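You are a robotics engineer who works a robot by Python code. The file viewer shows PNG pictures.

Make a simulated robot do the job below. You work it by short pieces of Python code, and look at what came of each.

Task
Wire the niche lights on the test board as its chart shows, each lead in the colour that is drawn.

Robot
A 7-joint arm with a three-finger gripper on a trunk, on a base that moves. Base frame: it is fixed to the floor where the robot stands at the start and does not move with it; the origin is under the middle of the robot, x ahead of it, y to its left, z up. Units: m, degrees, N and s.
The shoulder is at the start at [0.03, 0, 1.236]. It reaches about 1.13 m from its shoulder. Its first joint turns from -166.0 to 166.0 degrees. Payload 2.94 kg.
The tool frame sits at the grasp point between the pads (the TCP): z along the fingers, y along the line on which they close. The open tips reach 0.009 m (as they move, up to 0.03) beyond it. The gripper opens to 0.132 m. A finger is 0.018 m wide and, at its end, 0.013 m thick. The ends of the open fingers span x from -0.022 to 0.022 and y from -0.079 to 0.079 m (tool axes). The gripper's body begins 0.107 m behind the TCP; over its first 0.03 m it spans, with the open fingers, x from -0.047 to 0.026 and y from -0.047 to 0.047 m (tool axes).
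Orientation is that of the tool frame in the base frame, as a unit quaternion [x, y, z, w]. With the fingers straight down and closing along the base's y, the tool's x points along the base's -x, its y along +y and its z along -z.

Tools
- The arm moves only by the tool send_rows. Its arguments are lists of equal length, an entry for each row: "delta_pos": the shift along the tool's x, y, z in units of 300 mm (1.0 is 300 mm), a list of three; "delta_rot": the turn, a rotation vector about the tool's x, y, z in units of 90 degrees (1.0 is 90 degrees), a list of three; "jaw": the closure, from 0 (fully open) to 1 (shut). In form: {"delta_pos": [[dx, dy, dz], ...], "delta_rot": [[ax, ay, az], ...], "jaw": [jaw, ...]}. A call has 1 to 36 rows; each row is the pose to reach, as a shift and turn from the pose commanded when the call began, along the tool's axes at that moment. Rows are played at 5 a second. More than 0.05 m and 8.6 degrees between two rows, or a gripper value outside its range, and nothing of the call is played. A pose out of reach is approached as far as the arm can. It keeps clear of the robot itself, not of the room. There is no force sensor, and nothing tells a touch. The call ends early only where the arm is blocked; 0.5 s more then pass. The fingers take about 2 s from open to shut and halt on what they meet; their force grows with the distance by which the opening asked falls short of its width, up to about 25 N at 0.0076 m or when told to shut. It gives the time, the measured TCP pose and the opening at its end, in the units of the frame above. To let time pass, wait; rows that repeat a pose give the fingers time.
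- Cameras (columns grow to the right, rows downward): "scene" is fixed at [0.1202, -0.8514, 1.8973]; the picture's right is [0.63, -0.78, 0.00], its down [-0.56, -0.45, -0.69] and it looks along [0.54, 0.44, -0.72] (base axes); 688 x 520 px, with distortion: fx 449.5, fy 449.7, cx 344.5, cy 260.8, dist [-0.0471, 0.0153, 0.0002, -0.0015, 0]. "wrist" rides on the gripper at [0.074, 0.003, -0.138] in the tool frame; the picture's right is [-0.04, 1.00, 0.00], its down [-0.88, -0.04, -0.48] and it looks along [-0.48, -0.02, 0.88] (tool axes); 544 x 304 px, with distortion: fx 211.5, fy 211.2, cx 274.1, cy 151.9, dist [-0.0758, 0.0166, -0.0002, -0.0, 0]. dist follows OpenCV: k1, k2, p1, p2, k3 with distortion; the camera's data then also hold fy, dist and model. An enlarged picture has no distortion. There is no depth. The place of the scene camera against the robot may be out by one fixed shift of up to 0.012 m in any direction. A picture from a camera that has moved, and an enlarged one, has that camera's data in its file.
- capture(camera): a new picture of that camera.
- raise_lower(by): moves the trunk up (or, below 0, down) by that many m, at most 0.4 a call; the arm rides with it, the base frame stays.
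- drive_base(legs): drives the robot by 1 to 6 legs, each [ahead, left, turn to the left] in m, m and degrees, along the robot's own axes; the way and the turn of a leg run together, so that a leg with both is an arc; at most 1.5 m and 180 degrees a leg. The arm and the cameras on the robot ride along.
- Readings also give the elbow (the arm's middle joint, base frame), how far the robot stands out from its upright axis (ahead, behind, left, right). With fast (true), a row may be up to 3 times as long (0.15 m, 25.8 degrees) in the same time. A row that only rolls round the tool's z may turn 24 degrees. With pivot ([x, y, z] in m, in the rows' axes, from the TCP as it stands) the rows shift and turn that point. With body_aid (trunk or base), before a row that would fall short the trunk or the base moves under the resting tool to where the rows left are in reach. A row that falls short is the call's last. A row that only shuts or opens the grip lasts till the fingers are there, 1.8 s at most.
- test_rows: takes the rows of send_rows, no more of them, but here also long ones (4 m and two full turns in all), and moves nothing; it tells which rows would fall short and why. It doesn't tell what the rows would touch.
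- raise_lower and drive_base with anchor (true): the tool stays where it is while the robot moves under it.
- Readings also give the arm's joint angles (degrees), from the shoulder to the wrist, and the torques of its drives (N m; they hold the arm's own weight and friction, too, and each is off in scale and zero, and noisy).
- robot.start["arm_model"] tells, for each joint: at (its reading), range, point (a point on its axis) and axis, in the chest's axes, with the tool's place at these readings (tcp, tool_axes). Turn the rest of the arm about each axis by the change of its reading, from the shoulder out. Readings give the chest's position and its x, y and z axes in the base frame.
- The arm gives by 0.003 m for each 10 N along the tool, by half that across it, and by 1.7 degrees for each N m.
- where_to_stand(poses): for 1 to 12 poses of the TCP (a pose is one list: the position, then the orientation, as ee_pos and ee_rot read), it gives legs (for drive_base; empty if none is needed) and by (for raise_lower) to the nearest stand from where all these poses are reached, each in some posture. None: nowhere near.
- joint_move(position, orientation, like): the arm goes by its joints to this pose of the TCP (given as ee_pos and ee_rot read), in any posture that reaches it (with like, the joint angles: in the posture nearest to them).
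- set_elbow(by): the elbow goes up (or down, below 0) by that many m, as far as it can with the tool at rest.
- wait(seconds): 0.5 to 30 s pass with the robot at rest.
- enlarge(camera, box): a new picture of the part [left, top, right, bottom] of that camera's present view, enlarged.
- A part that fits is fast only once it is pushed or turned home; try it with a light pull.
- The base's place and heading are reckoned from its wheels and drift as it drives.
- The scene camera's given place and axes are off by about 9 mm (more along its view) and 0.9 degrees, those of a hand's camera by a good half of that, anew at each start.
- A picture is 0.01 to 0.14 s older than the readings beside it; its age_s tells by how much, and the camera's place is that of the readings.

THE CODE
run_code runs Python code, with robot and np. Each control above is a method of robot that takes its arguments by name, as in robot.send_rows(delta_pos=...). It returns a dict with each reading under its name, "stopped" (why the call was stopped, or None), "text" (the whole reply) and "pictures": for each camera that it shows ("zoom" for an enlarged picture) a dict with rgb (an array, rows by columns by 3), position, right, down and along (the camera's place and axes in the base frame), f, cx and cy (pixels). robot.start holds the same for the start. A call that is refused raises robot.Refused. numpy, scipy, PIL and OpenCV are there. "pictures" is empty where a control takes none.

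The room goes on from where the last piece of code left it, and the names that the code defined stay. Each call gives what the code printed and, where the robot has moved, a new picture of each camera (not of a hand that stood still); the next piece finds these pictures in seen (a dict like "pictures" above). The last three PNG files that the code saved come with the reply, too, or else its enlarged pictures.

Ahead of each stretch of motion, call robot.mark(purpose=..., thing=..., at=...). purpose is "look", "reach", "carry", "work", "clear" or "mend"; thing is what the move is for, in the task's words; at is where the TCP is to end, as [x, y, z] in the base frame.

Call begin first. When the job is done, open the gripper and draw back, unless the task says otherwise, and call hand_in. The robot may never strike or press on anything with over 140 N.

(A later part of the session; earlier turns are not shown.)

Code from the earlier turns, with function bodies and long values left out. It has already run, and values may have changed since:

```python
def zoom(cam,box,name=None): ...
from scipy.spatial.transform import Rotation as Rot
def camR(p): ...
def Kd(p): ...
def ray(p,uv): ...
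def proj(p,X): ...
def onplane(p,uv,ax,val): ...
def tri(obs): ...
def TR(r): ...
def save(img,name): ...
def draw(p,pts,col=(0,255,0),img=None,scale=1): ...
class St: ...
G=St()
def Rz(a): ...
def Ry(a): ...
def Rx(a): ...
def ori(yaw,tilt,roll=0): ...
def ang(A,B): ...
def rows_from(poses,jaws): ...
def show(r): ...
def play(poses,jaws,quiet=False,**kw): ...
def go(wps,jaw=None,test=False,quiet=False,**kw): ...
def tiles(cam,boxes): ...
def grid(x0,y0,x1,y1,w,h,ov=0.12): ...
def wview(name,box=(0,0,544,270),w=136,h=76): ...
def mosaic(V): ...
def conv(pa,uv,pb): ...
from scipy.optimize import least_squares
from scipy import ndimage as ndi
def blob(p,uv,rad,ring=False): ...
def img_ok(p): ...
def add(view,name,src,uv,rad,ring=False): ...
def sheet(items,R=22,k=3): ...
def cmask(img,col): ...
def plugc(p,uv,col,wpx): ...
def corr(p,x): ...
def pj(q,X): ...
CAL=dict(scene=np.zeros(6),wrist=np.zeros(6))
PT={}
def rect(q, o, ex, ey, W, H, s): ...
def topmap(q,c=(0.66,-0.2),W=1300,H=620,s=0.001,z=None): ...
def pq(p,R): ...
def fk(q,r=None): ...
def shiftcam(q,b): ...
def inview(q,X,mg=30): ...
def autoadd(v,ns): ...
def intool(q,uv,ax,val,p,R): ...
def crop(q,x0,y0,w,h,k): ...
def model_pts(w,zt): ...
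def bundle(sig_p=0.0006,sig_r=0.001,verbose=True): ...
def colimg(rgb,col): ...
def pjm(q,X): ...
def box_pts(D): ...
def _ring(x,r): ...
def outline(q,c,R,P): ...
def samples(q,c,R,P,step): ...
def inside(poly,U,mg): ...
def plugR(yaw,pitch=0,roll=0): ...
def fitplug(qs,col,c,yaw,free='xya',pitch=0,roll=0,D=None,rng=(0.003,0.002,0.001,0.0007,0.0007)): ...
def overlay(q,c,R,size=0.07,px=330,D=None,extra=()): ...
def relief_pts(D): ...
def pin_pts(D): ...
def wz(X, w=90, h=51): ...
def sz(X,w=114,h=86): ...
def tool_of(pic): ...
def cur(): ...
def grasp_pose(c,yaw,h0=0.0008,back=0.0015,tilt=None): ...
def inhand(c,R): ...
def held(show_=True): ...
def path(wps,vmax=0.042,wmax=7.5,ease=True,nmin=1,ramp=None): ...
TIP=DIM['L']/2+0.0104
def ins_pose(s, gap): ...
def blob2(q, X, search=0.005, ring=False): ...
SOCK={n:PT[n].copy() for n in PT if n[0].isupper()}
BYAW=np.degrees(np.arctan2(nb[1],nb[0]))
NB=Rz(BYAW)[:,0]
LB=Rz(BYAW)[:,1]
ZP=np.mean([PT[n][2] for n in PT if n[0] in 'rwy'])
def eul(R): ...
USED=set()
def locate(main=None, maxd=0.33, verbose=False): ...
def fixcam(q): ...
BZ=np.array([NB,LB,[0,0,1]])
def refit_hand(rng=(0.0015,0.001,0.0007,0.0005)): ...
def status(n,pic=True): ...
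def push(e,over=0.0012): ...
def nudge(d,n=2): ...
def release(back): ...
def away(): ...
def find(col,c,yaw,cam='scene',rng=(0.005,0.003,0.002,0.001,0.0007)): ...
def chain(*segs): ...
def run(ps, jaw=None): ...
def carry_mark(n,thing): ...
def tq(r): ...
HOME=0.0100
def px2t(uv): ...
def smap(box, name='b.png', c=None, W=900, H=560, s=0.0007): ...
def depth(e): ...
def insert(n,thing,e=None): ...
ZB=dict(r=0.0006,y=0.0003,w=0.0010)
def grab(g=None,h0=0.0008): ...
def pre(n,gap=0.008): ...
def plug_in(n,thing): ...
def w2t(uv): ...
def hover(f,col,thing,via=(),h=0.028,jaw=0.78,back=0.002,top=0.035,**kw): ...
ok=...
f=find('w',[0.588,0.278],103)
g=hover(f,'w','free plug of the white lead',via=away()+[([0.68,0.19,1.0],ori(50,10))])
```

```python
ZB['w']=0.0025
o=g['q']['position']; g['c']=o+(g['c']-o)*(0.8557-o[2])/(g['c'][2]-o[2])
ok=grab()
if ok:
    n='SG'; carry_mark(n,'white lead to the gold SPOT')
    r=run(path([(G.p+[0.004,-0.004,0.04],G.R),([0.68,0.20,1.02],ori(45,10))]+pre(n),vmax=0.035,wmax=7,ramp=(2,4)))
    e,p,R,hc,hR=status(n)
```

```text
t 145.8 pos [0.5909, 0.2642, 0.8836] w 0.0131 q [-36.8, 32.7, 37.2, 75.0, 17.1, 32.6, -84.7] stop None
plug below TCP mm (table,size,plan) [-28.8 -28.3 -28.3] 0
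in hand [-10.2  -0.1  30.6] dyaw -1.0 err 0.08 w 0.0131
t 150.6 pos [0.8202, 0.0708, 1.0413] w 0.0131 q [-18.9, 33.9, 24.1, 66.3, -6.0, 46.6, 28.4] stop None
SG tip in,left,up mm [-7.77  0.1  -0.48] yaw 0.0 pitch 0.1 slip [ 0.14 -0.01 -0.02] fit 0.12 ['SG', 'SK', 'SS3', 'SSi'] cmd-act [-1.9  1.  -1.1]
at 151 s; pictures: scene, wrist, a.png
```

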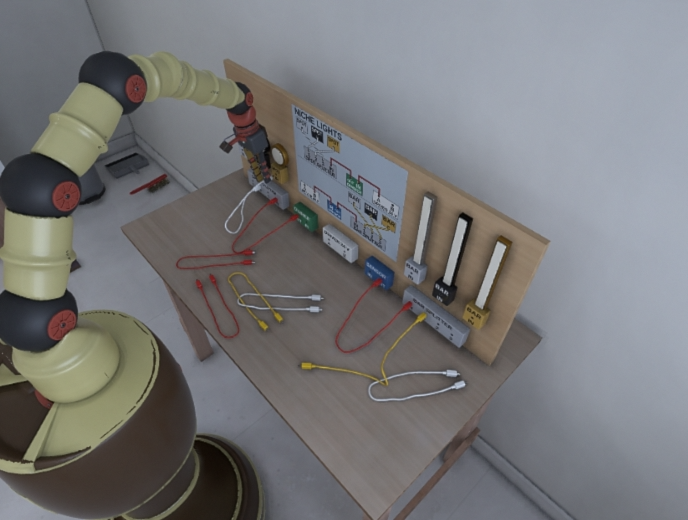

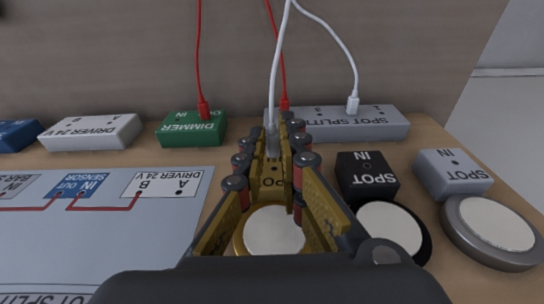

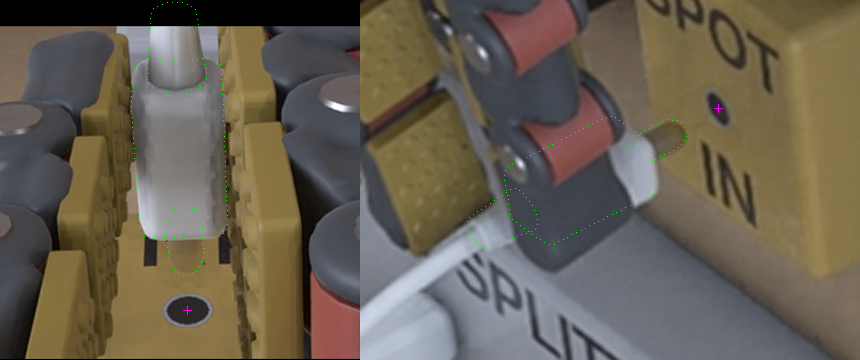

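```python
ok=insert(n,'white plug into the gold SPOT',e)
f=find('r',PT['r2b'],-45)
```

```text
SG tip in,left,up mm [9.99 0.17 0.03] yaw -0.2 pitch -0.7 slip [ 0.1  -0.04 -0.01] fit 0.11 ['SK', 'SS3', 'SSi'] cmd-act [ 4.6  0.7 -1.7]
SG tip in,left,up mm [9.86 0.04 0.03] yaw -0.3 pitch 0.2 slip [ 0.12 -0.04 -0.02] fit 0.12 ['SK', 'SS3', 'SSi'] cmd-act [-4.3  0.9 -1.1]
depth 10.01 -> 9.88 torques free/push/pull [-0.32, -0.38] [-2.0, -4.71] [-0.34, 0.87] HOLDS
scene r [ 0.6377 -0.0264  0.8555] yaw -44.0 err 0.14
at 153 s; pictures: scene, wrist, a.png
```

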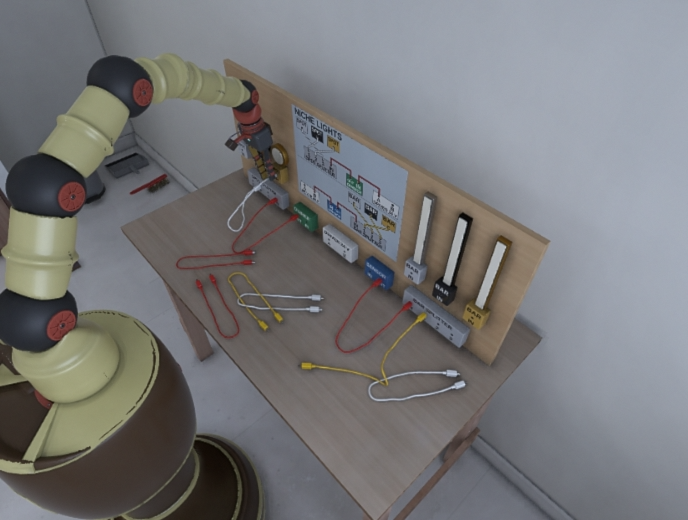

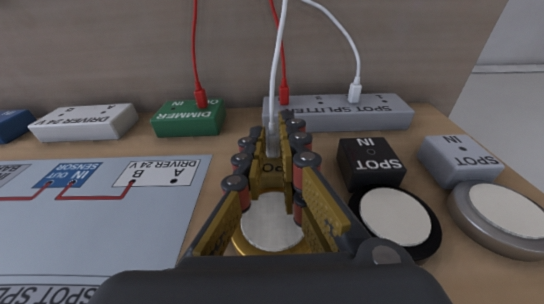

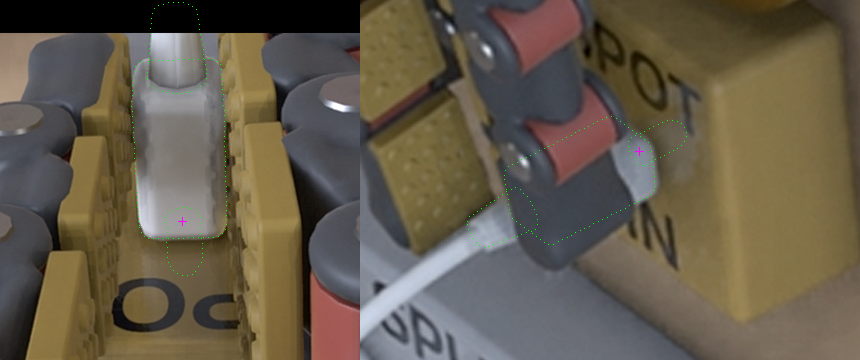

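```python
release(0.0024)
g=hover(f,'r','red lead',via=away()+[([0.70,-0.01,1.06],ori(-30,10))])
```

```text
t 157.9 pos [0.6262, -0.015, 0.9118] w 0.0292 q [-19.2, 17.0, 44.2, 90.9, -21.8, 24.7, 82.7] stop None
wrist r [ 0.6371 -0.0262  0.8555] yaw -44.1 err 0.12
 size z 0.8565 roll -0.6 err 0.09; table z by sockets 0.8555 1 use 0.8557
at 158 s; pictures: scene, wrist, a.png
```

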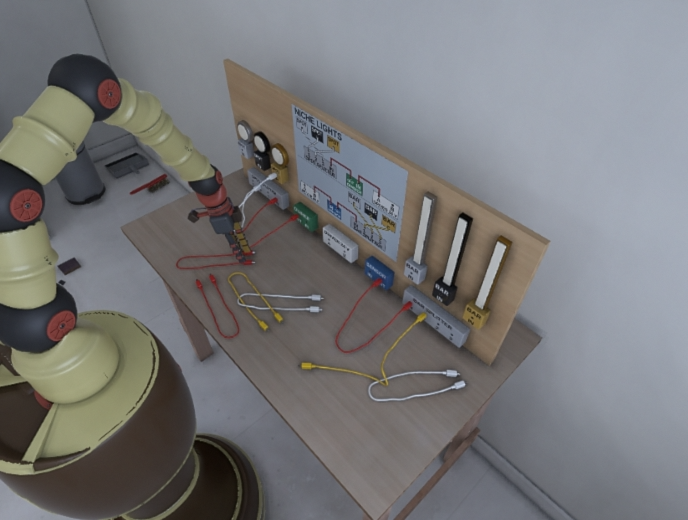

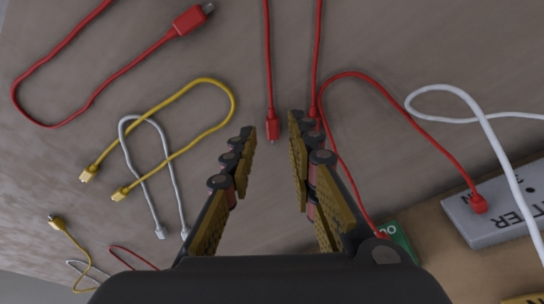

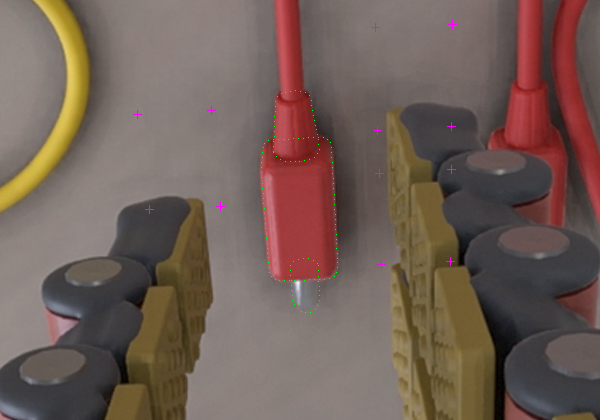

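```python
ok=grab()
if ok:
    n='DRA'; carry_mark(n,'red lead to DRIVER A'); iR=ins_pose(SOCK[n],0)[1]
    ps=chain(([(G.p+[0.0,0,0.05],G.R),([0.65,-0.02,1.22],ori(-20,10)),([0.68,-0.03,1.385],iR)],dict(vmax=0.04,ramp=(2,4))),
         ([([0.795,-0.09,1.38],iR)],dict(vmax=0.02,ramp=(6.5,6.5))),
         ([([0.79,-0.09,1.335],iR),([0.68,-0.10,1.19],iR),([0.685,-0.16,1.05],iR)]+pre(n),dict(vmax=0.03,ramp=(2,4))))
    r=run(ps)
    ok=plug_in(n,'red plug into DRIVER A')
```

```text
t 160.2 pos [0.6245, -0.0164, 0.8854] w 0.0136 q [-19.1, 19.1, 46.2, 89.4, -23.9, 22.1, 85.0] stop None
plug below TCP mm (table,size,plan) [-28.7 -30.1 -28.3] 0
in hand [-9.3 -0.1 30.8] dyaw -1.1 err 0.11 w 0.0136
t 172.7 pos [0.7937, -0.1775, 0.9324] w 0.0136 q [1.9, 31.2, 33.6, 75.1, -1.4, 29.6, 5.1] stop None
DRA tip in,left,up mm [-7.4  -1.21  0.73] yaw -0.4 pitch 0.3 slip [-0.08 -0.01  0.02] fit 0.11 ['DRA', 'DRB', 'SEIN', 'DIIN'] cmd-act [-1.9  2.  -2.2]
DRA tip in,left,up mm [-3.    0.47 -0.24] yaw -0.4 pitch 0.4 slip [-0.08 -0.    0.01] fit 0.11 ['DRA', 'DRB', 'SEIN', 'DIIN'] cmd-act [-1.9  1.6 -1.9]
DRA tip in,left,up mm [ 9.54 -0.11 -0.58] yaw -0.8 pitch -0.6 slip [-0.62 -0.02  0.1 ] fit 0.07 ['DRB', 'SEIN', 'DIIN'] cmd-act [ 5.4  1.5 -2. ]
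nudge 0.003 torques [4.93, -35.86, -32.37, -22.67, -0.35, -6.12, 0.02] w 0.0136
DRA tip in,left,up mm [ 9.83 -0.06 -0.76] yaw -0.5 pitch -1.0 slip [ 0.51  0.   -0.08] fit 0.04 ['DRB', 'SEIN', 'DIIN'] cmd-act [ 6.8  1.5 -2.1]
DRA tip in,left,up mm [ 9.83 -0.06 -0.76] yaw -0.5 pitch -1.0 slip [ 0.51  0.   -0.08] fit 0.04 ['DRB', 'SEIN', 'DIIN'] cmd-act [ 6.8  1.6 -2. ]
NOT HOME 0.009161063117537708 [-0.17, -0.51] [-0.35, -6.12]
at 176 s; pictures: scene, wrist, a.png
```

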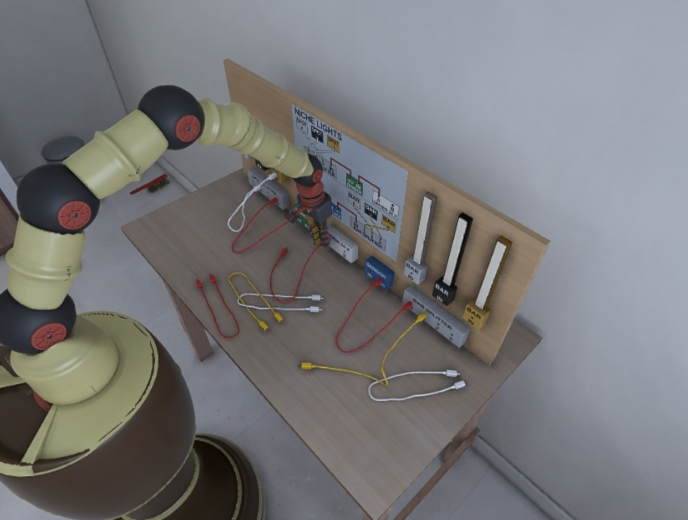

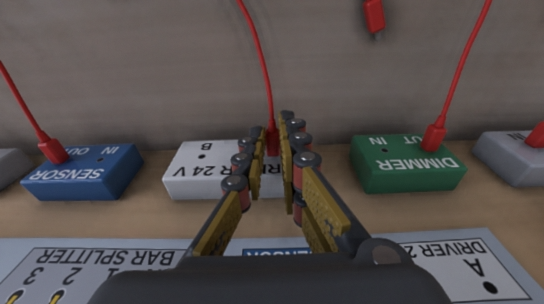

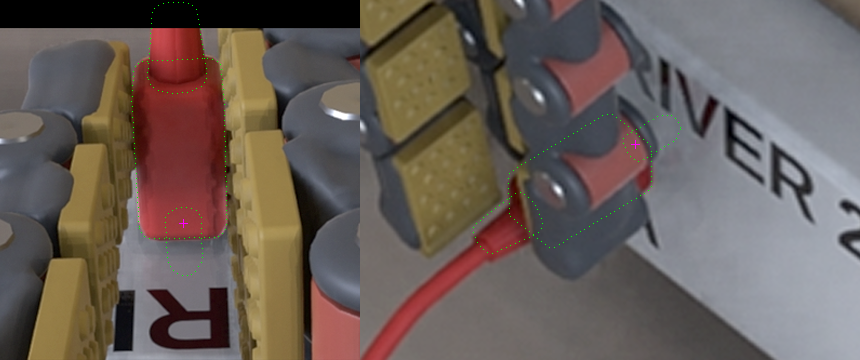

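```python
_gp=grasp_pose
def grasp_pose(c,yaw,h0=0.0008,back=0.0026,tilt=None): return _gp(c,yaw,h0,back,tilt)
robot.mark(purpose='mend',thing='grip the red plug further back',at=(G.p-NB*0.012).tolist())
p0_=G.p.copy(); pn=p0_-NB*0.0095
r=play([(p0_-NB*0.005,G.R),(pn,G.R),(pn,G.R),(pn-NB*0.003,G.R),(pn-NB*0.003,G.R),(pn-NB*0.003,G.R)],[0.965,0.965,0.86,0.86,0.86,0.965])
def seat_fit(n,col):
    # depth of a plug that sits in socket n, seen by the hand camera
    p,R=locate(n); c=SOCK[n]-NB*(TIP-0.0096); q=fixcam(wz(c))
    f=fitplug([q],col,c,BYAW,'xya',rng=(0.002,0.001,0.0007,0.0005)); d=BZ@(f['c']+f['R'][:,0]*TIP-SOCK[n])
    print(n,'seat',np.round(d*1000,2),'yaw %.1f err %.2f'%(f['yaw']-BYAW,f['err'])); return f,p,R
f,p,R=seat_fit(n,'r'); G.hc,G.hR=R.T@(f['c']-p),R.T@f['R']; print(G.hc)
robot.mark(purpose='work',thing='press red plug home in DRIVER A',at=G.p.tolist())
nudge(0.0072,3); e=status(n)[0]; print('depth',depth(e))
```

```text
t 178.4 pos [0.8079, -0.1786, 0.9306] w 0.0136 q [1.8, 33.4, 32.4, 72.6, -1.5, 31.2, 5.0] stop None
DRA seat [ 9.33 -0.06  0.  ] yaw -0.5 err 0.06
[-0.0114 -0.0001  0.0304]
nudge 0.0072 torques [4.33, -33.79, -28.82, -18.47, -0.42, -3.73, 0.14] w 0.0136
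DRA tip in,left,up mm [ 9.48 -0.08 -0.1 ] yaw -0.5 pitch -0.7 slip [-0.02 -0.02  0.  ] fit 0.07 ['DRB', 'SEIN', 'DIIN'] cmd-act [ 4.5  1.6 -1.8]
depth 0.009397646089754215
at 179 s; pictures: scene, wrist, a.png
```

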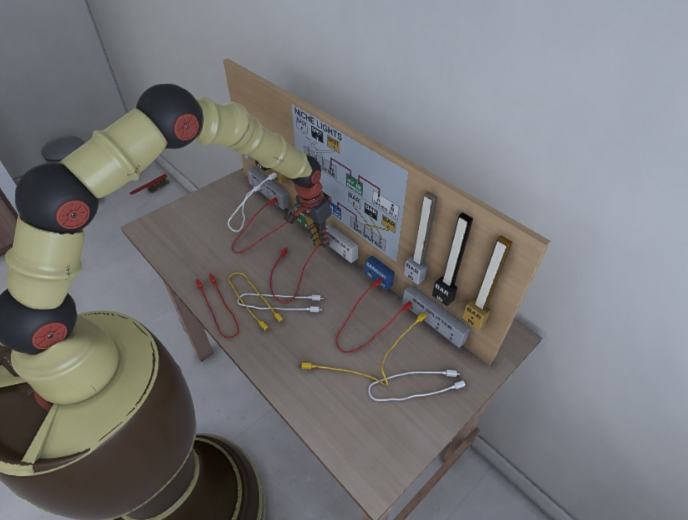

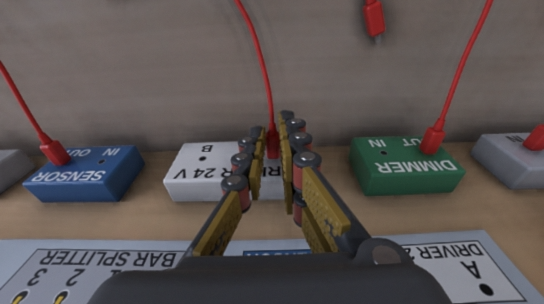

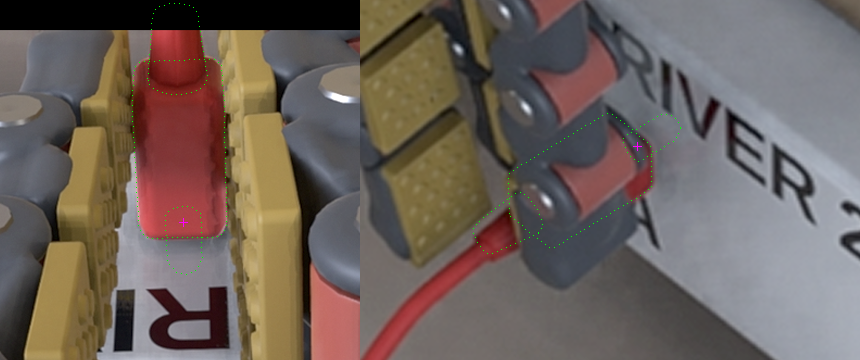

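```python
ims=[]
for nn in ('DRA','DIOUT','SEOUT'):
    f,p,R=seat_fit(nn,'r'); q=fixcam(wz(f['c']))
    f2=fitplug([q],'r',f['c'],f['yaw'],'xyzapo',rng=(0.001,0.0007,0.0005)); print('   free',np.round(BZ@(f2['c']+f2['R'][:,0]*TIP-SOCK[nn])*1000,2),'yaw %.1f pitch %.1f roll %.1f err %.3f'%(f2['yaw']-BYAW,f2['pitch'],f2['roll'],f2['err']))
    ims.append(overlay(q,f['c'],f['R'],px=420,size=0.05,extra=[SOCK[nn]]))
save(np.hstack(ims),'a.png')
locate(verbose=True);
```

```text
DRA seat [ 9.61 -0.08  0.  ] yaw -0.5 err 0.07
   free [10.56 -0.16 -0.41] yaw -0.5 pitch 2.3 roll -0.5 err 0.065
DIOUT seat [9.98 0.1  0.  ] yaw 1.1 err 0.03
   free [ 9.97 -0.36  0.45] yaw -0.2 pitch 1.3 roll 3.4 err 0.033
SEOUT seat [ 9.83 -0.25  0.  ] yaw -1.7 err 0.17
   free [8.47 2.16 1.69] yaw -2.2 pitch -0.3 roll -2.1 err 0.049
DRB True [-0.1 -1.1 -2.2] {'r': np.float64(3.24), 'err': 0.019, 'sc': 66}
SEIN True [-0.2 -1.9 -2.4] {'r': np.float64(3.24), 'err': 0.021, 'sc': 71}
DIIN True [-0.  -0.2 -2.3] {'r': np.float64(3.24), 'err': 0.02, 'sc': 64}
at 179 s; pictures: a.png
```

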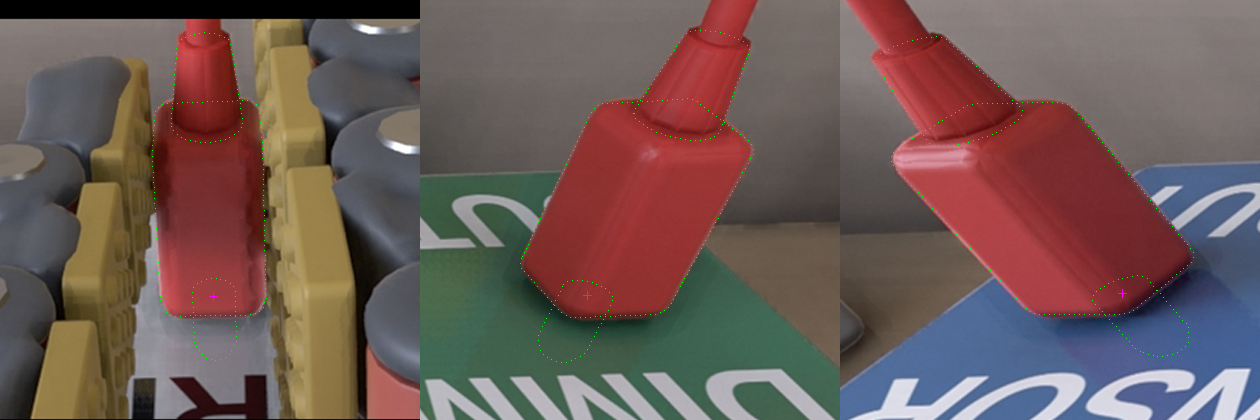

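```python
def edges(n,col):
    # front and rear outline of a seated plug along its axis, from the hand camera, in mm from the face
    p,R=locate(n); c=SOCK[n]-NB*0.0125; q=fixcam(wz(c)); ci=colimg(q['rgb'],col); out=[]
    for z,ys,rg,sg in ((0.0052,(-0.003,-0.0015,0,0.0015,0.003),(-0.004,0.003),-1),(-0.0052,(-0.0048,0.0048),(-0.029,-0.021),1)):
        t=np.arange(*rg,0.00002); v=0
        for y in ys:
            U=pjm(q,SOCK[n]+t[:,None]*NB+LB*y+[0,0,z]); v=v+ndi.map_coordinates(ci,[U[:,1],U[:,0]],order=1)
        gr=sg*np.gradient(ndi.gaussian_filter1d(v,6)); out.append(round(t[gr.argmax()]*1000,2))
    return out
print('before',edges('DRA','r'),'DIOUT',edges('DIOUT','r'),'SEOUT',edges('SEOUT','r'))
nudge(0.003); print('after',edges('DRA','r'),'DIOUT',edges('DIOUT','r'),'SEOUT',edges('SEOUT','r'))
e=status(n)[0]; print(depth(e))
```

```text
before [np.float64(-1.08), np.float64(-25.48)] DIOUT [np.float64(-0.58), np.float64(-25.08)] SEOUT [np.float64(-0.8), np.float64(-25.2)]
nudge 0.003 torques [4.54, -35.96, -30.75, -20.35, -0.2, -4.91, 0.05] w 0.0136
after [np.float64(-0.86), np.float64(-25.2)] DIOUT [np.float64(-0.58), np.float64(-25.04)] SEOUT [np.float64(-0.76), np.float64(-25.14)]
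DRA tip in,left,up mm [10.05 -0.03 -0.58] yaw -0.3 pitch -1.1 slip [ 1.78  0.04 -0.29] fit 0.04 ['DRB', 'SEIN', 'DIIN'] cmd-act [ 5.   1.6 -1.6]
0.00954315310446279
at 180 s; pictures: scene, wrist, a.png
```

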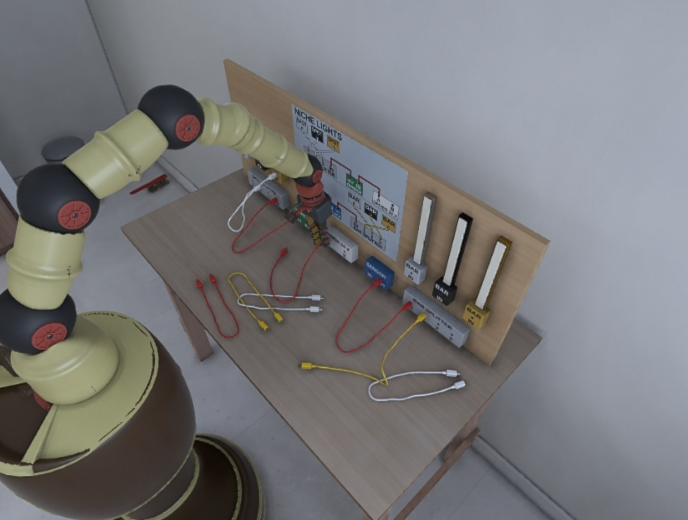

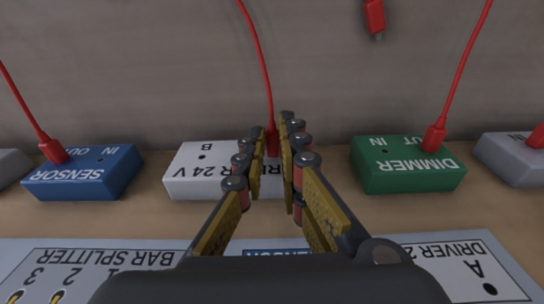

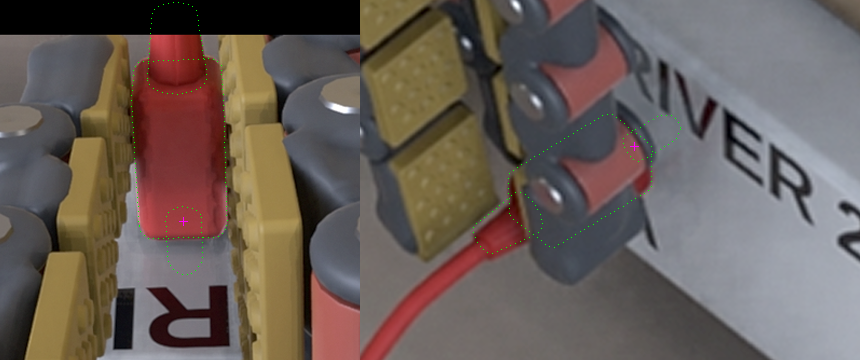

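```python
G.hc,G.hR=refit_hand((0.003,0.0015,0.001,0.0007))[:2]
robot.mark(purpose='work',thing='light pull on red plug in DRIVER A',at=G.p.tolist())
nudge(-0.0098,3); print('pulled',edges('DRA','r'))
c=w2t((374,15)); f=find('r',px2t((284,252)),0); print(c)
release(0.0026); print('free',edges('DRA','r'),edges('DIOUT','r'))
g=hover(f,'r','free plug of the red lead',via=[(G.p-G.R[:,2]*0.028-NB*0.003,G.R),(G.p+np.array([0,0.03,0.045])-NB*0.03,G.R)],vmax=0.03)
```

```text
nudge -0.0098 torques [2.17, -33.58, -24.97, -11.91, -0.03, 0.02, 0.08] w 0.0136
pulled [np.float64(-1.16), np.float64(-25.52)]
scene r [ 0.7408 -0.0794  0.8555] yaw 16.7 err 0.06
[ 0.7404 -0.0797  0.8555]
free [np.float64(-1.12), np.float64(-25.42)] [np.float64(-0.6), np.float64(-25.04)]
t 184.0 pos [0.7226, -0.0865, 0.9121] w 0.0292 q [-5.4, 24.7, 38.8, 84.0, 4.6, 22.3, -15.5] stop None
wrist r [ 0.7402 -0.0785  0.8555] yaw 16.7 err 0.10
 size z 0.8559 roll -0.3 err 0.09; table z by sockets 0.8545 2 use 0.8550
at 184 s; pictures: scene, wrist, a.png
```

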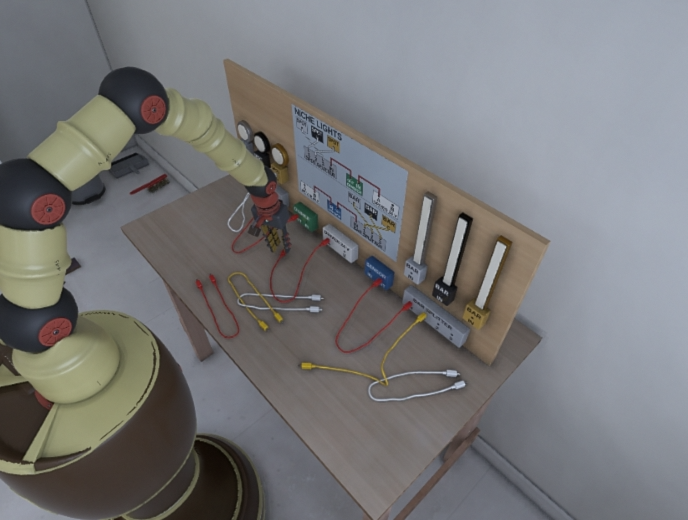

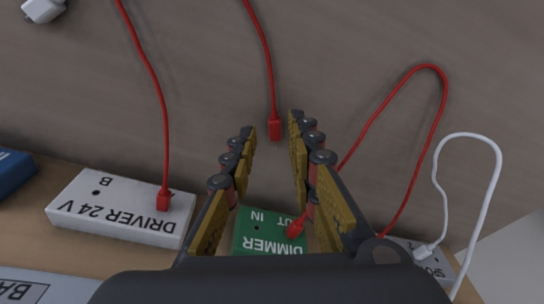

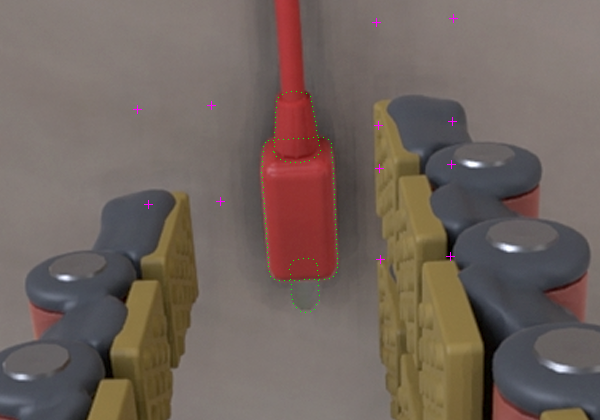

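```python
def seat2(nn,col,use_w=True):
    c=SOCK[nn]-NB*(TIP-0.010); qs=[sz(c)]
    if use_w: locate(maxd=0.45); qs.append(fixcam(wz(c)))
    f=fitplug(qs,col,c,BYAW,'xyzapo' if use_w else 'xya',rng=(0.0015,0.001,0.0007,0.0005))
    d=BZ@(f['c']+f['R'][:,0]*0.0125-SOCK[nn]); print(nn,'front of body: in,left,up',np.round(d*1000,2),'yaw %.1f pitch %.1f roll %.1f err %.2f'%(f['yaw']-BYAW,f['pitch'],f['roll'],f['err']))
    return np.vstack([overlay(q,f['c'],f['R'],px=300,size=0.05,extra=[SOCK[nn]]) for q in qs])
save(np.hstack([seat2('DRA','r'),seat2('DIOUT','r')]),'a.png')
for nn in ('DRA','DIOUT','SEOUT','BSIN'): seat2(nn,'r',False)
```

```text
DRA front of body: in,left,up [-0.44  0.12 -0.38] yaw -0.3 pitch 2.5 roll 0.4 err 0.10
DIOUT front of body: in,left,up [-0.14 -0.04 -0.16] yaw -0.2 pitch 1.5 roll 2.2 err 0.09
DRA front of body: in,left,up [-1.12 -0.18  0.  ] yaw 1.7 pitch 0.0 roll 0.0 err 0.11
DIOUT front of body: in,left,up [-0.4  -0.22  0.  ] yaw 1.2 pitch 0.0 roll 0.0 err 0.10
SEOUT front of body: in,left,up [-0.46 -0.19  0.  ] yaw 0.2 pitch 0.0 roll 0.0 err 0.04
BSIN front of body: in,left,up [-0.62 -0.11  0.  ] yaw -0.1 pitch 0.0 roll 0.0 err 0.07
at 184 s; pictures: a.png
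```

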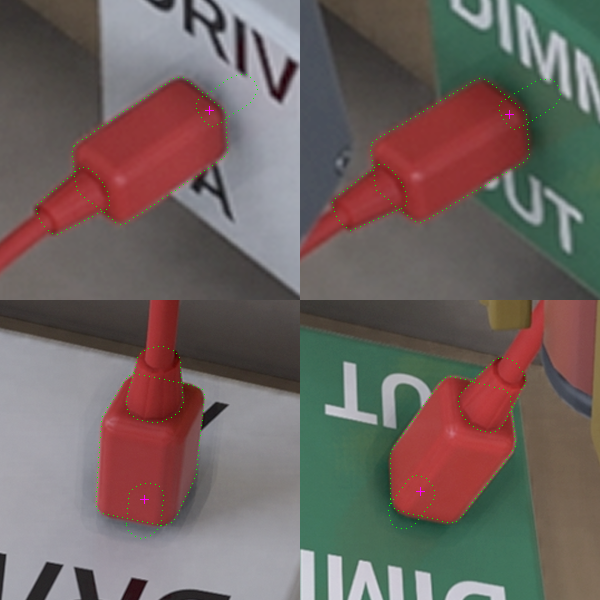

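```python
def insert(n,thing,e=None):
    robot.mark(purpose='work',thing='press '+thing,at=ins_pose(SOCK[n],-HOME)[0].tolist())
    if e is None: e=status(n,False)[0]
    for it in range(2):
        if np.hypot(e[1],e[2])<0.0009: break
        d=-(LB*e[1]+np.array([0,0,e[2]]))+NB*max(-0.003-e[0],0)
        play([(G.p+d*0.6,G.R),(G.p+d,G.R)],[G.jaw]*2,quiet=True); e=status(n,False)[0]
    t0=tq(G.last); lat=-(LB*e[1]+np.array([0,0,e[2]])); over=0.0063; d=HOME+over-e[0]; p0_=G.p.copy()
    s=list(np.arange(min(0.002,max(-e[0]-0.001,0.0005)),d-0.001,0.0028))+[d]
    # the hand sags about 0.6 mm under the push, so the last rows rise by as much
    r=play([(p0_+lat+NB*x+[0,0,0.0004*np.clip((x-(d-over))/over,0,1)],G.R) for x in s],[G.jaw]*len(s),quiet=True); USED.add(n); t1=tq(r)
    e1=status(n,False)[0]
    if 0.008<depth(e1)<0.0096 and not r['stopped']:
        r=nudge(0.0025); over+=0.0025; t1=tq(r); e1=status(n,False)[0]
    if depth(e1)<0.0094 or r['stopped']:
        status(n); print('NOT HOME',depth(e1),t0,t1); return False
    robot.mark(purpose='work',thing='light pull on '+thing,at=G.p.tolist())
    p0_=G.p.copy(); r=play([(p0_-(NB*(over+0.0028)+[0,0,0.0004])*a,G.R) for a in (0.4,0.8,1)],[G.jaw]*3,quiet=True); t2=tq(r)
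    e2=status(n)[0]; ok=depth(e2)>depth(e1)-0.0003
    print('depth %.2f -> %.2f'%(depth(e1)*1000,depth(e2)*1000),'torques free/push/pull',t0,t1,t2,'HOLDS' if ok else 'CAME BACK'); return ok
robot.mark(purpose='reach',thing='free plug of the red lead',at=grasp_pose(g['c'],g['yaw'])[0].tolist())
ok=grab()
if ok:
    n='DIIN'; carry_mark(n,'red lead to DIMMER IN')
    r=go([(G.p+[0.004,0,0.033],G.R)]+pre(n),vmax=0.03,wmax=6,ramp=(2,3))
    ok=plug_in(n,'red plug into DIMMER IN')
```

```text
t 186.0 pos [0.724, -0.0826, 0.883] w 0.0132 q [-5.6, 27.6, 39.6, 82.4, 4.9, 20.3, -15.6] stop None
plug below TCP mm (table,size,plan) [-29.1 -28.8 -28.3] 2
in hand [-11.6  -0.1  31.1] dyaw -0.9 err 0.08 w 0.0132
t 188.3 pos [0.8042, -0.0708, 0.9318] w 0.0132 q [-7.9, 33.2, 32.5, 72.4, -5.7, 31.8, 18.2] stop None
DIIN tip in,left,up mm [-7.35 -0.74  1.92] yaw -0.1 pitch 0.4 slip [-0.04 -0.02  0.01] fit 0.07 ['DRB', 'SS3', 'DIIN'] cmd-act [-2.   1.6 -3.3]
DIIN tip in,left,up mm [-1.76  0.37 -1.26] yaw -0.1 pitch 0.4 slip [-0.07 -0.03  0.01] fit 0.07 ['DRB', 'SS3', 'DIIN'] cmd-act [-3.2  1.3 -2.1]
DIIN tip in,left,up mm [-2.61 -0.12  0.23] yaw -0.1 pitch 0.4 slip [-0.07 -0.03  0.01] fit 0.07 ['DRB', 'SS3', 'DIIN'] cmd-act [-2.4  1.4 -2.3]
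DIIN tip in,left,up mm [10.15 -0.26  0.08] yaw -0.6 pitch -0.5 slip [-0.02 -0.07  0.  ] fit 0.07 ['DRB', 'SS3'] cmd-act [ 3.2  1.5 -2.6]
DIIN tip in,left,up mm [10.05 -0.07  0.23] yaw -0.6 pitch 0.5 slip [-0.03 -0.08  0.01] fit 0.08 ['DRB', 'SS3'] cmd-act [-5.2  1.3 -2.5]
depth 10.22 -> 10.25 torques free/push/pull [-0.26, -0.34] [-0.8, -3.98] [-0.05, 0.37] HOLDS
at 192 s; pictures: scene, wrist, a.png
```

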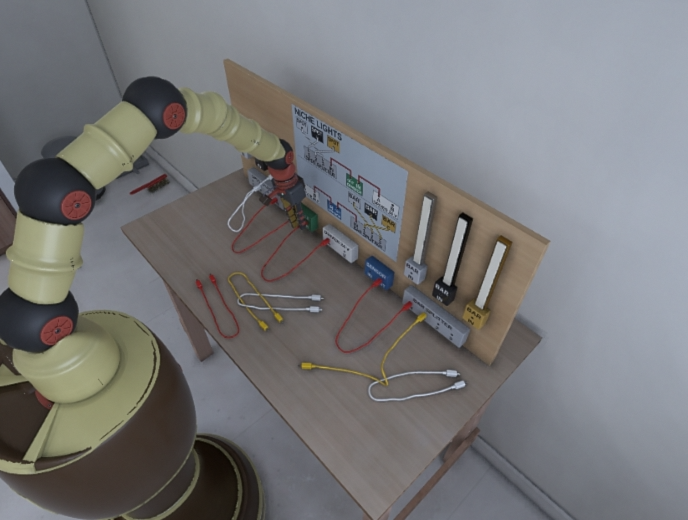

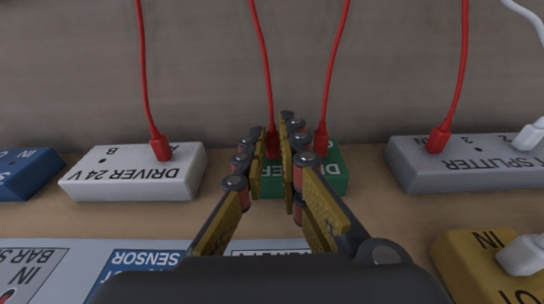

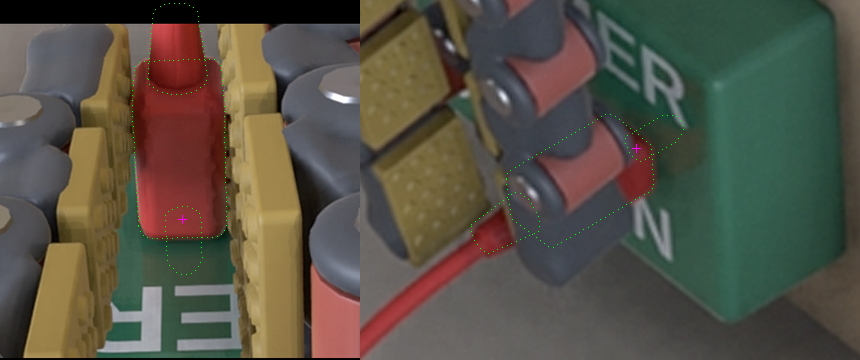

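```python
def insert(n,thing,e=None):
    robot.mark(purpose='work',thing='press '+thing,at=ins_pose(SOCK[n],-HOME)[0].tolist())
    if e is None: e=status(n,False)[0]
    for it in range(2):
        if np.hypot(e[1],e[2])<0.001: break
        d=-0.7*(LB*e[1]+np.array([0,0,e[2]]))+NB*max(-0.0035-e[0],0)
        play([(G.p+d*0.6,G.R),(G.p+d,G.R)],[G.jaw]*2,quiet=True); e=status(n,False)[0]
    t0=tq(G.last); lat=-0.8*(LB*e[1]+np.array([0,0,e[2]])); over=0.0063; d=HOME+over-e[0]; p0_=G.p.copy()
    s=list(np.arange(min(0.002,max(-e[0]-0.001,0.0005)),d-0.001,0.0028))+[d]
    r=play([(p0_+lat+NB*x+[0,0,0.0003*np.clip((x-(d-over))/over,0,1)],G.R) for x in s],[G.jaw]*len(s),quiet=True); USED.add(n); t1=tq(r)
    e1=status(n,False)[0]
    if 0.008<depth(e1)<0.0096 and not r['stopped']:
        r=nudge(0.0025); over+=0.0025; t1=tq(r); e1=status(n,False)[0]
    if depth(e1)<0.0094 or r['stopped']:
        status(n); print('NOT HOME',depth(e1),t0,t1); return False
    robot.mark(purpose='work',thing='light pull on '+thing,at=G.p.tolist())
    p0_=G.p.copy(); r=play([(p0_-(NB*(over+0.0028)+[0,0,0.0003])*a,G.R) for a in (0.4,0.8,1)],[G.jaw]*3,quiet=True); t2=tq(r)
    e2=status(n)[0]; ok=depth(e2)>depth(e1)-0.0003
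    print('depth %.2f -> %.2f'%(depth(e1)*1000,depth(e2)*1000),'torques free/push/pull',t0,t1,t2,'HOLDS' if ok else 'CAME BACK'); return ok
f=find('w',[0.703,-0.735],-27)
release(0.0026)
g=hover(f,'w','white lead',via=away()+[([0.69,-0.45,1.03],ori(-18,10))],jaw=0.84)
```

```text
scene w [ 0.7029 -0.7354  0.8555] yaw -31.1 err 0.07
t 198.3 pos [0.6906, -0.7282, 0.9136] w 0.0213 q [45.5, 53.4, 21.8, 50.6, 3.7, 43.9, -16.7] stop None
wrist w [ 0.7028 -0.7372  0.8555] yaw -31.2 err 0.20
 size z 0.8590 roll -0.6 err 0.08; table z by sockets 0.8556 2 use 0.8561
at 198 s; pictures: scene, wrist, a.png
```

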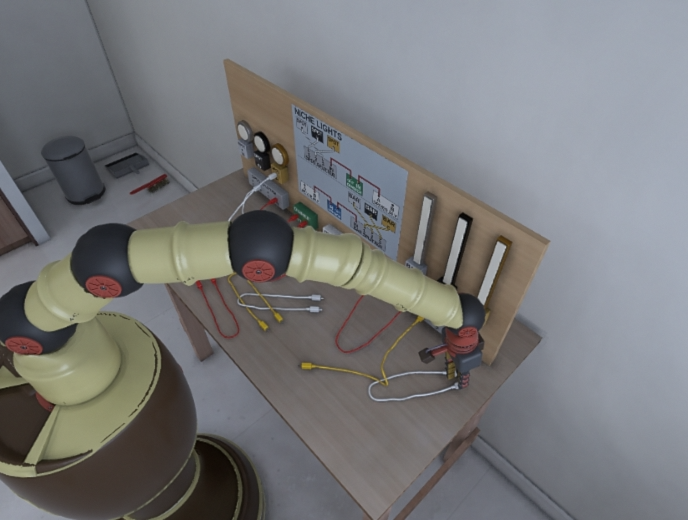

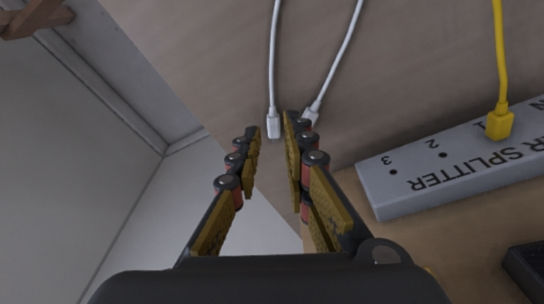

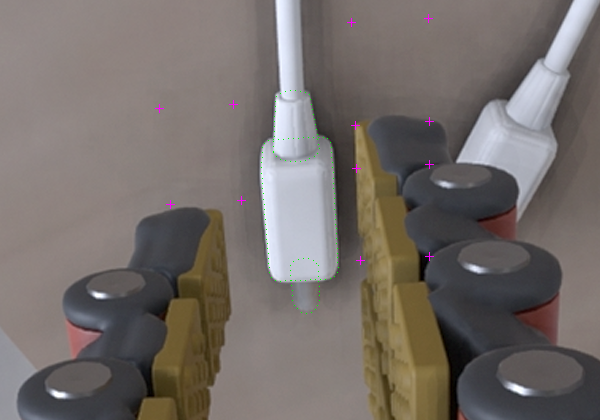

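```python
ok=grab()
if ok:
    n='SS3'; carry_mark(n,'white lead to SPOT SPLITTER 3'); iR=ins_pose(SOCK[n],0)[1]
    r=run(chain(([(G.p+[-0.004,0.0,0.05],G.R),([0.67,-0.72,1.2],ori(-20,10)),([0.67,-0.68,1.39],iR)],dict(vmax=0.035,ramp=(2,5)))))
```

```text
t 200.3 pos [0.6879, -0.7274, 0.8828] w 0.0129 q [45.5, 55.6, 22.3, 49.8, 3.8, 42.1, -16.9] stop None
plug below TCP mm (table,size,plan) [-28.6 -27.5 -28.3] 2
in hand [-11.7  -0.1  30.8] dyaw -1.0 err 0.05 w 0.0129
t 205.2 pos [0.669, -0.6813, 1.3922] w 0.0129 q [45.4, 40.6, 1.0, 38.5, 6.4, 91.4, -39.1] stop None
at 206 s; pictures: scene, wrist, a.png
```

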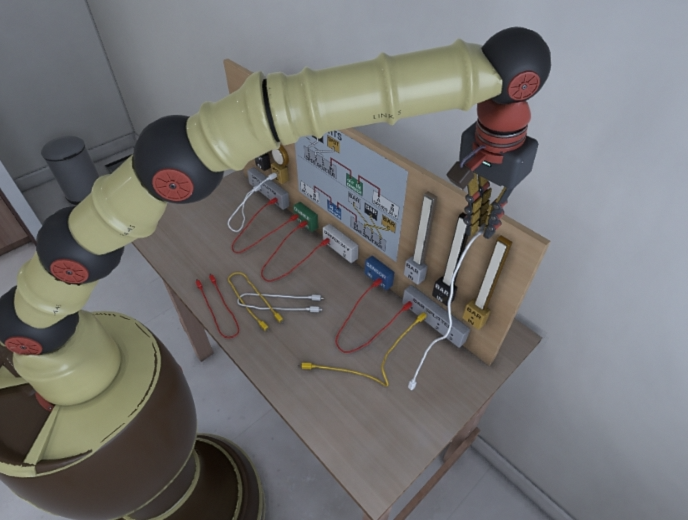

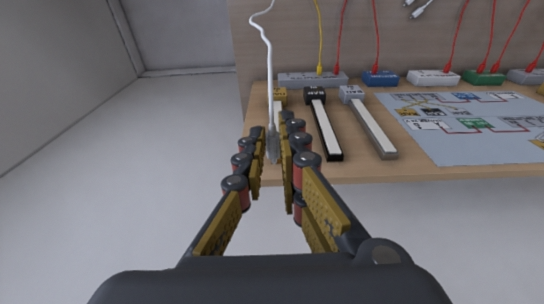

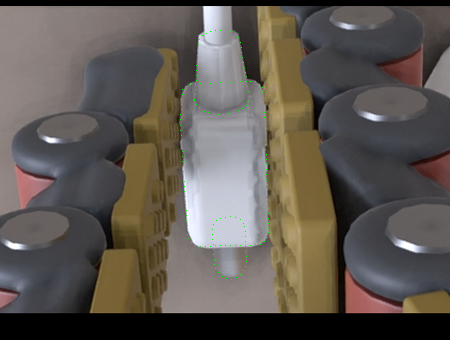

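```python
ip=pre(n)[1][0]
ps=chain(([([0.62,-0.45,1.425],iR),([0.585,0.255,1.385],iR)],dict(vmax=0.042,ramp=(6.5,6.5))),
         ([([0.585,0.25,1.33],iR),([0.59,0.165,1.19],iR),([0.71,0.165,1.03],iR),(ip-NB*0.025+LB*0.012+[0,0,0.02],iR),(ip,iR)],dict(vmax=0.03,ramp=(2,4))))
r=run(ps)
e,p,R,hc,hR=status(n)
```

```text
t 221.2 pos [0.8286, 0.1347, 0.9315] w 0.0129 q [-23.5, 45.2, 25.1, 59.4, -7.9, 41.0, 34.9] stop None
SS3 tip in,left,up mm [-6.23 -0.42  0.73] yaw -0.2 pitch 0.4 slip [-0.17 -0.03  0.03] fit 0.12 ['SS1', 'SS3'] cmd-act [-3.   1.5 -2.2]
at 221 s; pictures: scene, wrist, a.png
```

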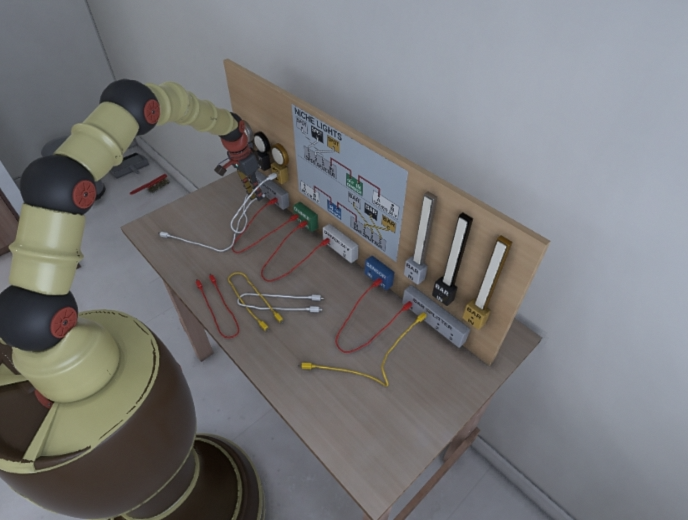

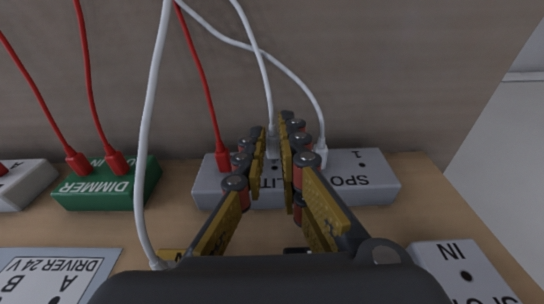

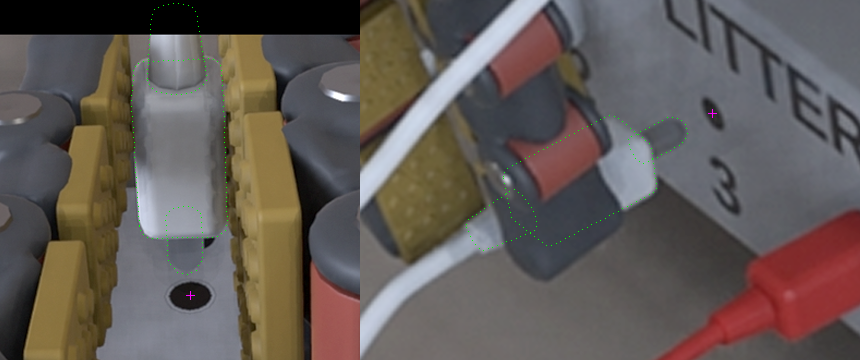

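```python
def locate(main=None,maxd=0.36,verbose=False):
    p,R=cur(); cam=corr(G.wp,CAL['wrist']); ob=[]
    for n,X in SOCK.items():
        if n in USED: continue
        if (X-cam['position'])@cam['along']<0.05 or np.linalg.norm(X-cam['position'])>maxd: continue
        u=proj(cam,X)[0]
        if not(8<u[0]<536 and 6<u[1]<(262 if 95<u[0]<440 else 296)): continue
        q=wz(X)
        try: Y,info=blob2(q,X,0.004)
        except Exception as e: continue
        ok=info['err']<0.07 and abs(info['r']-3.13)<0.25 and info['sc']>(12 if n in('BK','SK') else 25)
        if verbose: print(n,ok,np.round((Y-X)*1000,1),info)
        if ok: ob.append((n,X,(Y-q['position'])/np.linalg.norm(Y-q['position'])))
    o=cam['position']
    def res(x):
        Rr=Rot.from_rotvec(x[3:]).as_matrix()
        return np.r_[np.ravel([np.cross(X-(o+x[:3]),Rr@v)/(0.00005 if n==main else 0.00012) for n,X,v in ob]),x[:3]/0.0009,x[3:]/0.0012]
    s=least_squares(res,np.zeros(6),x_scale=0.001,loss='soft_l1',f_scale=2); Rr=Rot.from_rotvec(s.x[3:]).as_matrix()
    G.fix=(o,s.x[:3],Rr); G.nloc=[n for n,_,_ in ob]
    return o+s.x[:3]+Rr@(p-o),Rr@R
ok=insert(n,'white plug into SPOT SPLITTER 3')
f=find('y',PT['y2a'],-100)
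```

```text
SS3 tip in,left,up mm [-6.23 -0.43  0.68] yaw -0.2 pitch 0.4 slip [-0.12 -0.03  0.02] fit 0.12 ['SS1', 'SS3', 'SSi'] cmd-act [-3.1  1.5 -2.1]
SS3 tip in,left,up mm [10.41 -0.28 -0.41] yaw -0.2 pitch -0.5 slip [-0.19 -0.04  0.03] fit 0.11 ['SS1', 'SSi'] cmd-act [ 2.5  1.7 -1.8]
SS3 tip in,left,up mm [10.42 -0.35 -0.25] yaw -0.1 pitch 0.5 slip [-0.18 -0.05  0.03] fit 0.09 ['SS1', 'SSi'] cmd-act [-6.2  1.9 -1.7]
depth 10.05 -> 10.20 torques free/push/pull [-0.43, -0.35] [-1.92, -2.76] [-0.51, 0.79] HOLDS
scene y [ 0.5541 -0.249   0.8555] yaw -103.3 err 0.12
at 224 s; pictures: scene, wrist, a.png
```

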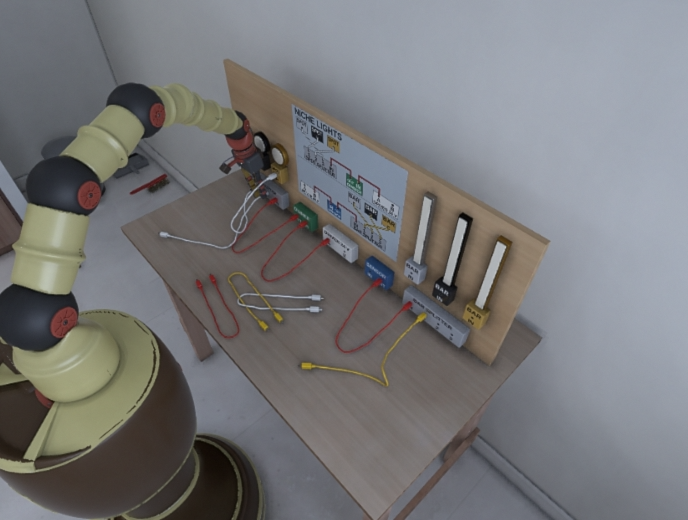

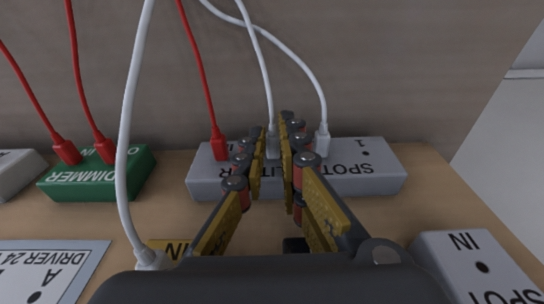

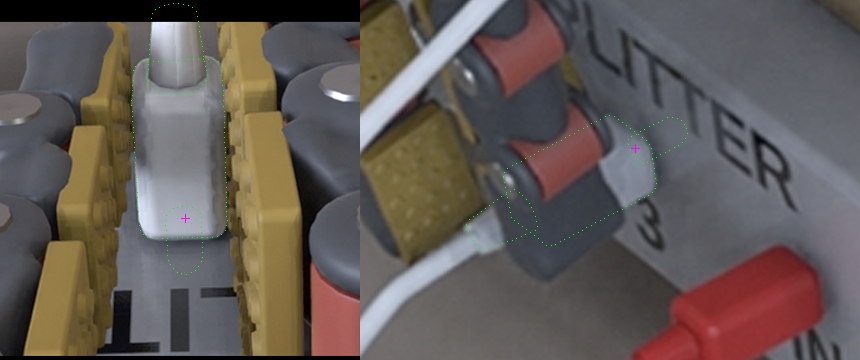

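```python
f=find('y',PT['y2b'],-98)
release(0.003)
g=hover(f,'y','yellow lead',via=[(G.p-G.R[:,2]*0.028-NB*0.003+LB*0.002,G.R),(G.p+np.array([0,0,0.075])-NB*0.04+LB*0.015,G.R),([0.70,0.13,1.09],ori(-25,10)),([0.56,-0.12,1.03],ori(-80,10))])
```

```text
scene y [ 0.5089 -0.238   0.8555] yaw -97.0 err 0.14
t 229.5 pos [0.5104, -0.2215, 0.9114] w 0.0293 q [3.3, 3.8, 52.8, 103.2, -26.5, 22.6, 118.7] stop None
wrist y [ 0.5067 -0.2377  0.8555] yaw -96.7 err 0.10
 size z 0.8568 roll -0.8 err 0.08; table z by sockets 0.8555 0 use 0.8561
at 230 s; pictures: scene, wrist, a.png
```

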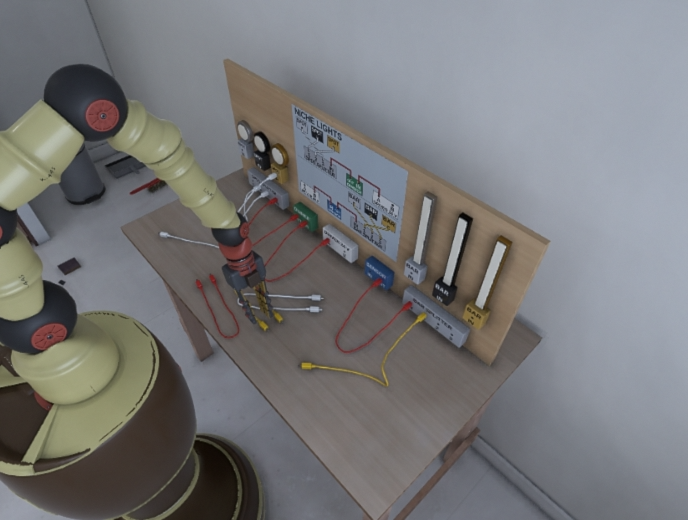

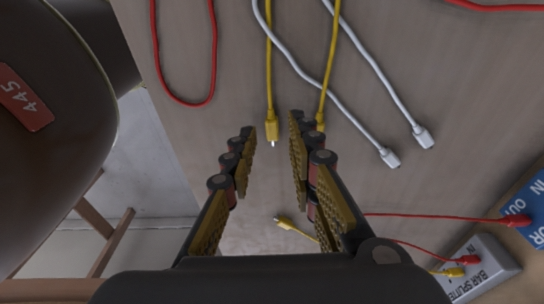

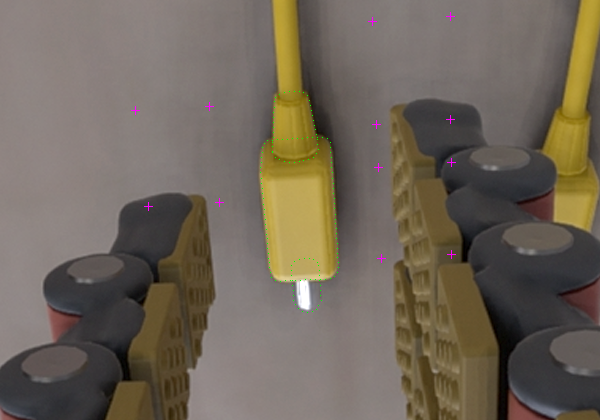

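```python
ok=grab()
if ok:
    n='BS2'; carry_mark(n,'yellow lead to BAR SPLITTER 2'); iR=ins_pose(SOCK[n],0)[1]
    r=run(chain(([(G.p+[0.004,0.008,0.05],G.R),([0.55,-0.17,1.12],ori(-70,10)),([0.60,-0.16,1.41],iR)],dict(vmax=0.028,ramp=(2,4)))))
```

```text
t 231.8 pos [0.5096, -0.2201, 0.8837] w 0.0131 q [3.1, 6.0, 55.9, 100.4, -29.6, 20.5, 121.6] stop None
plug below TCP mm (table,size,plan) [-28.9 -29.6 -28.3] 0
in hand [-11.6  -0.2  31.2] dyaw -1.1 err 0.08 w 0.0131
t 237.8 pos [0.5986, -0.1597, 1.4109] w 0.0131 q [0.4, -9.6, 15.4, 90.3, -1.0, 73.5, 5.4] stop None
at 238 s; pictures: scene, wrist, a.png
```

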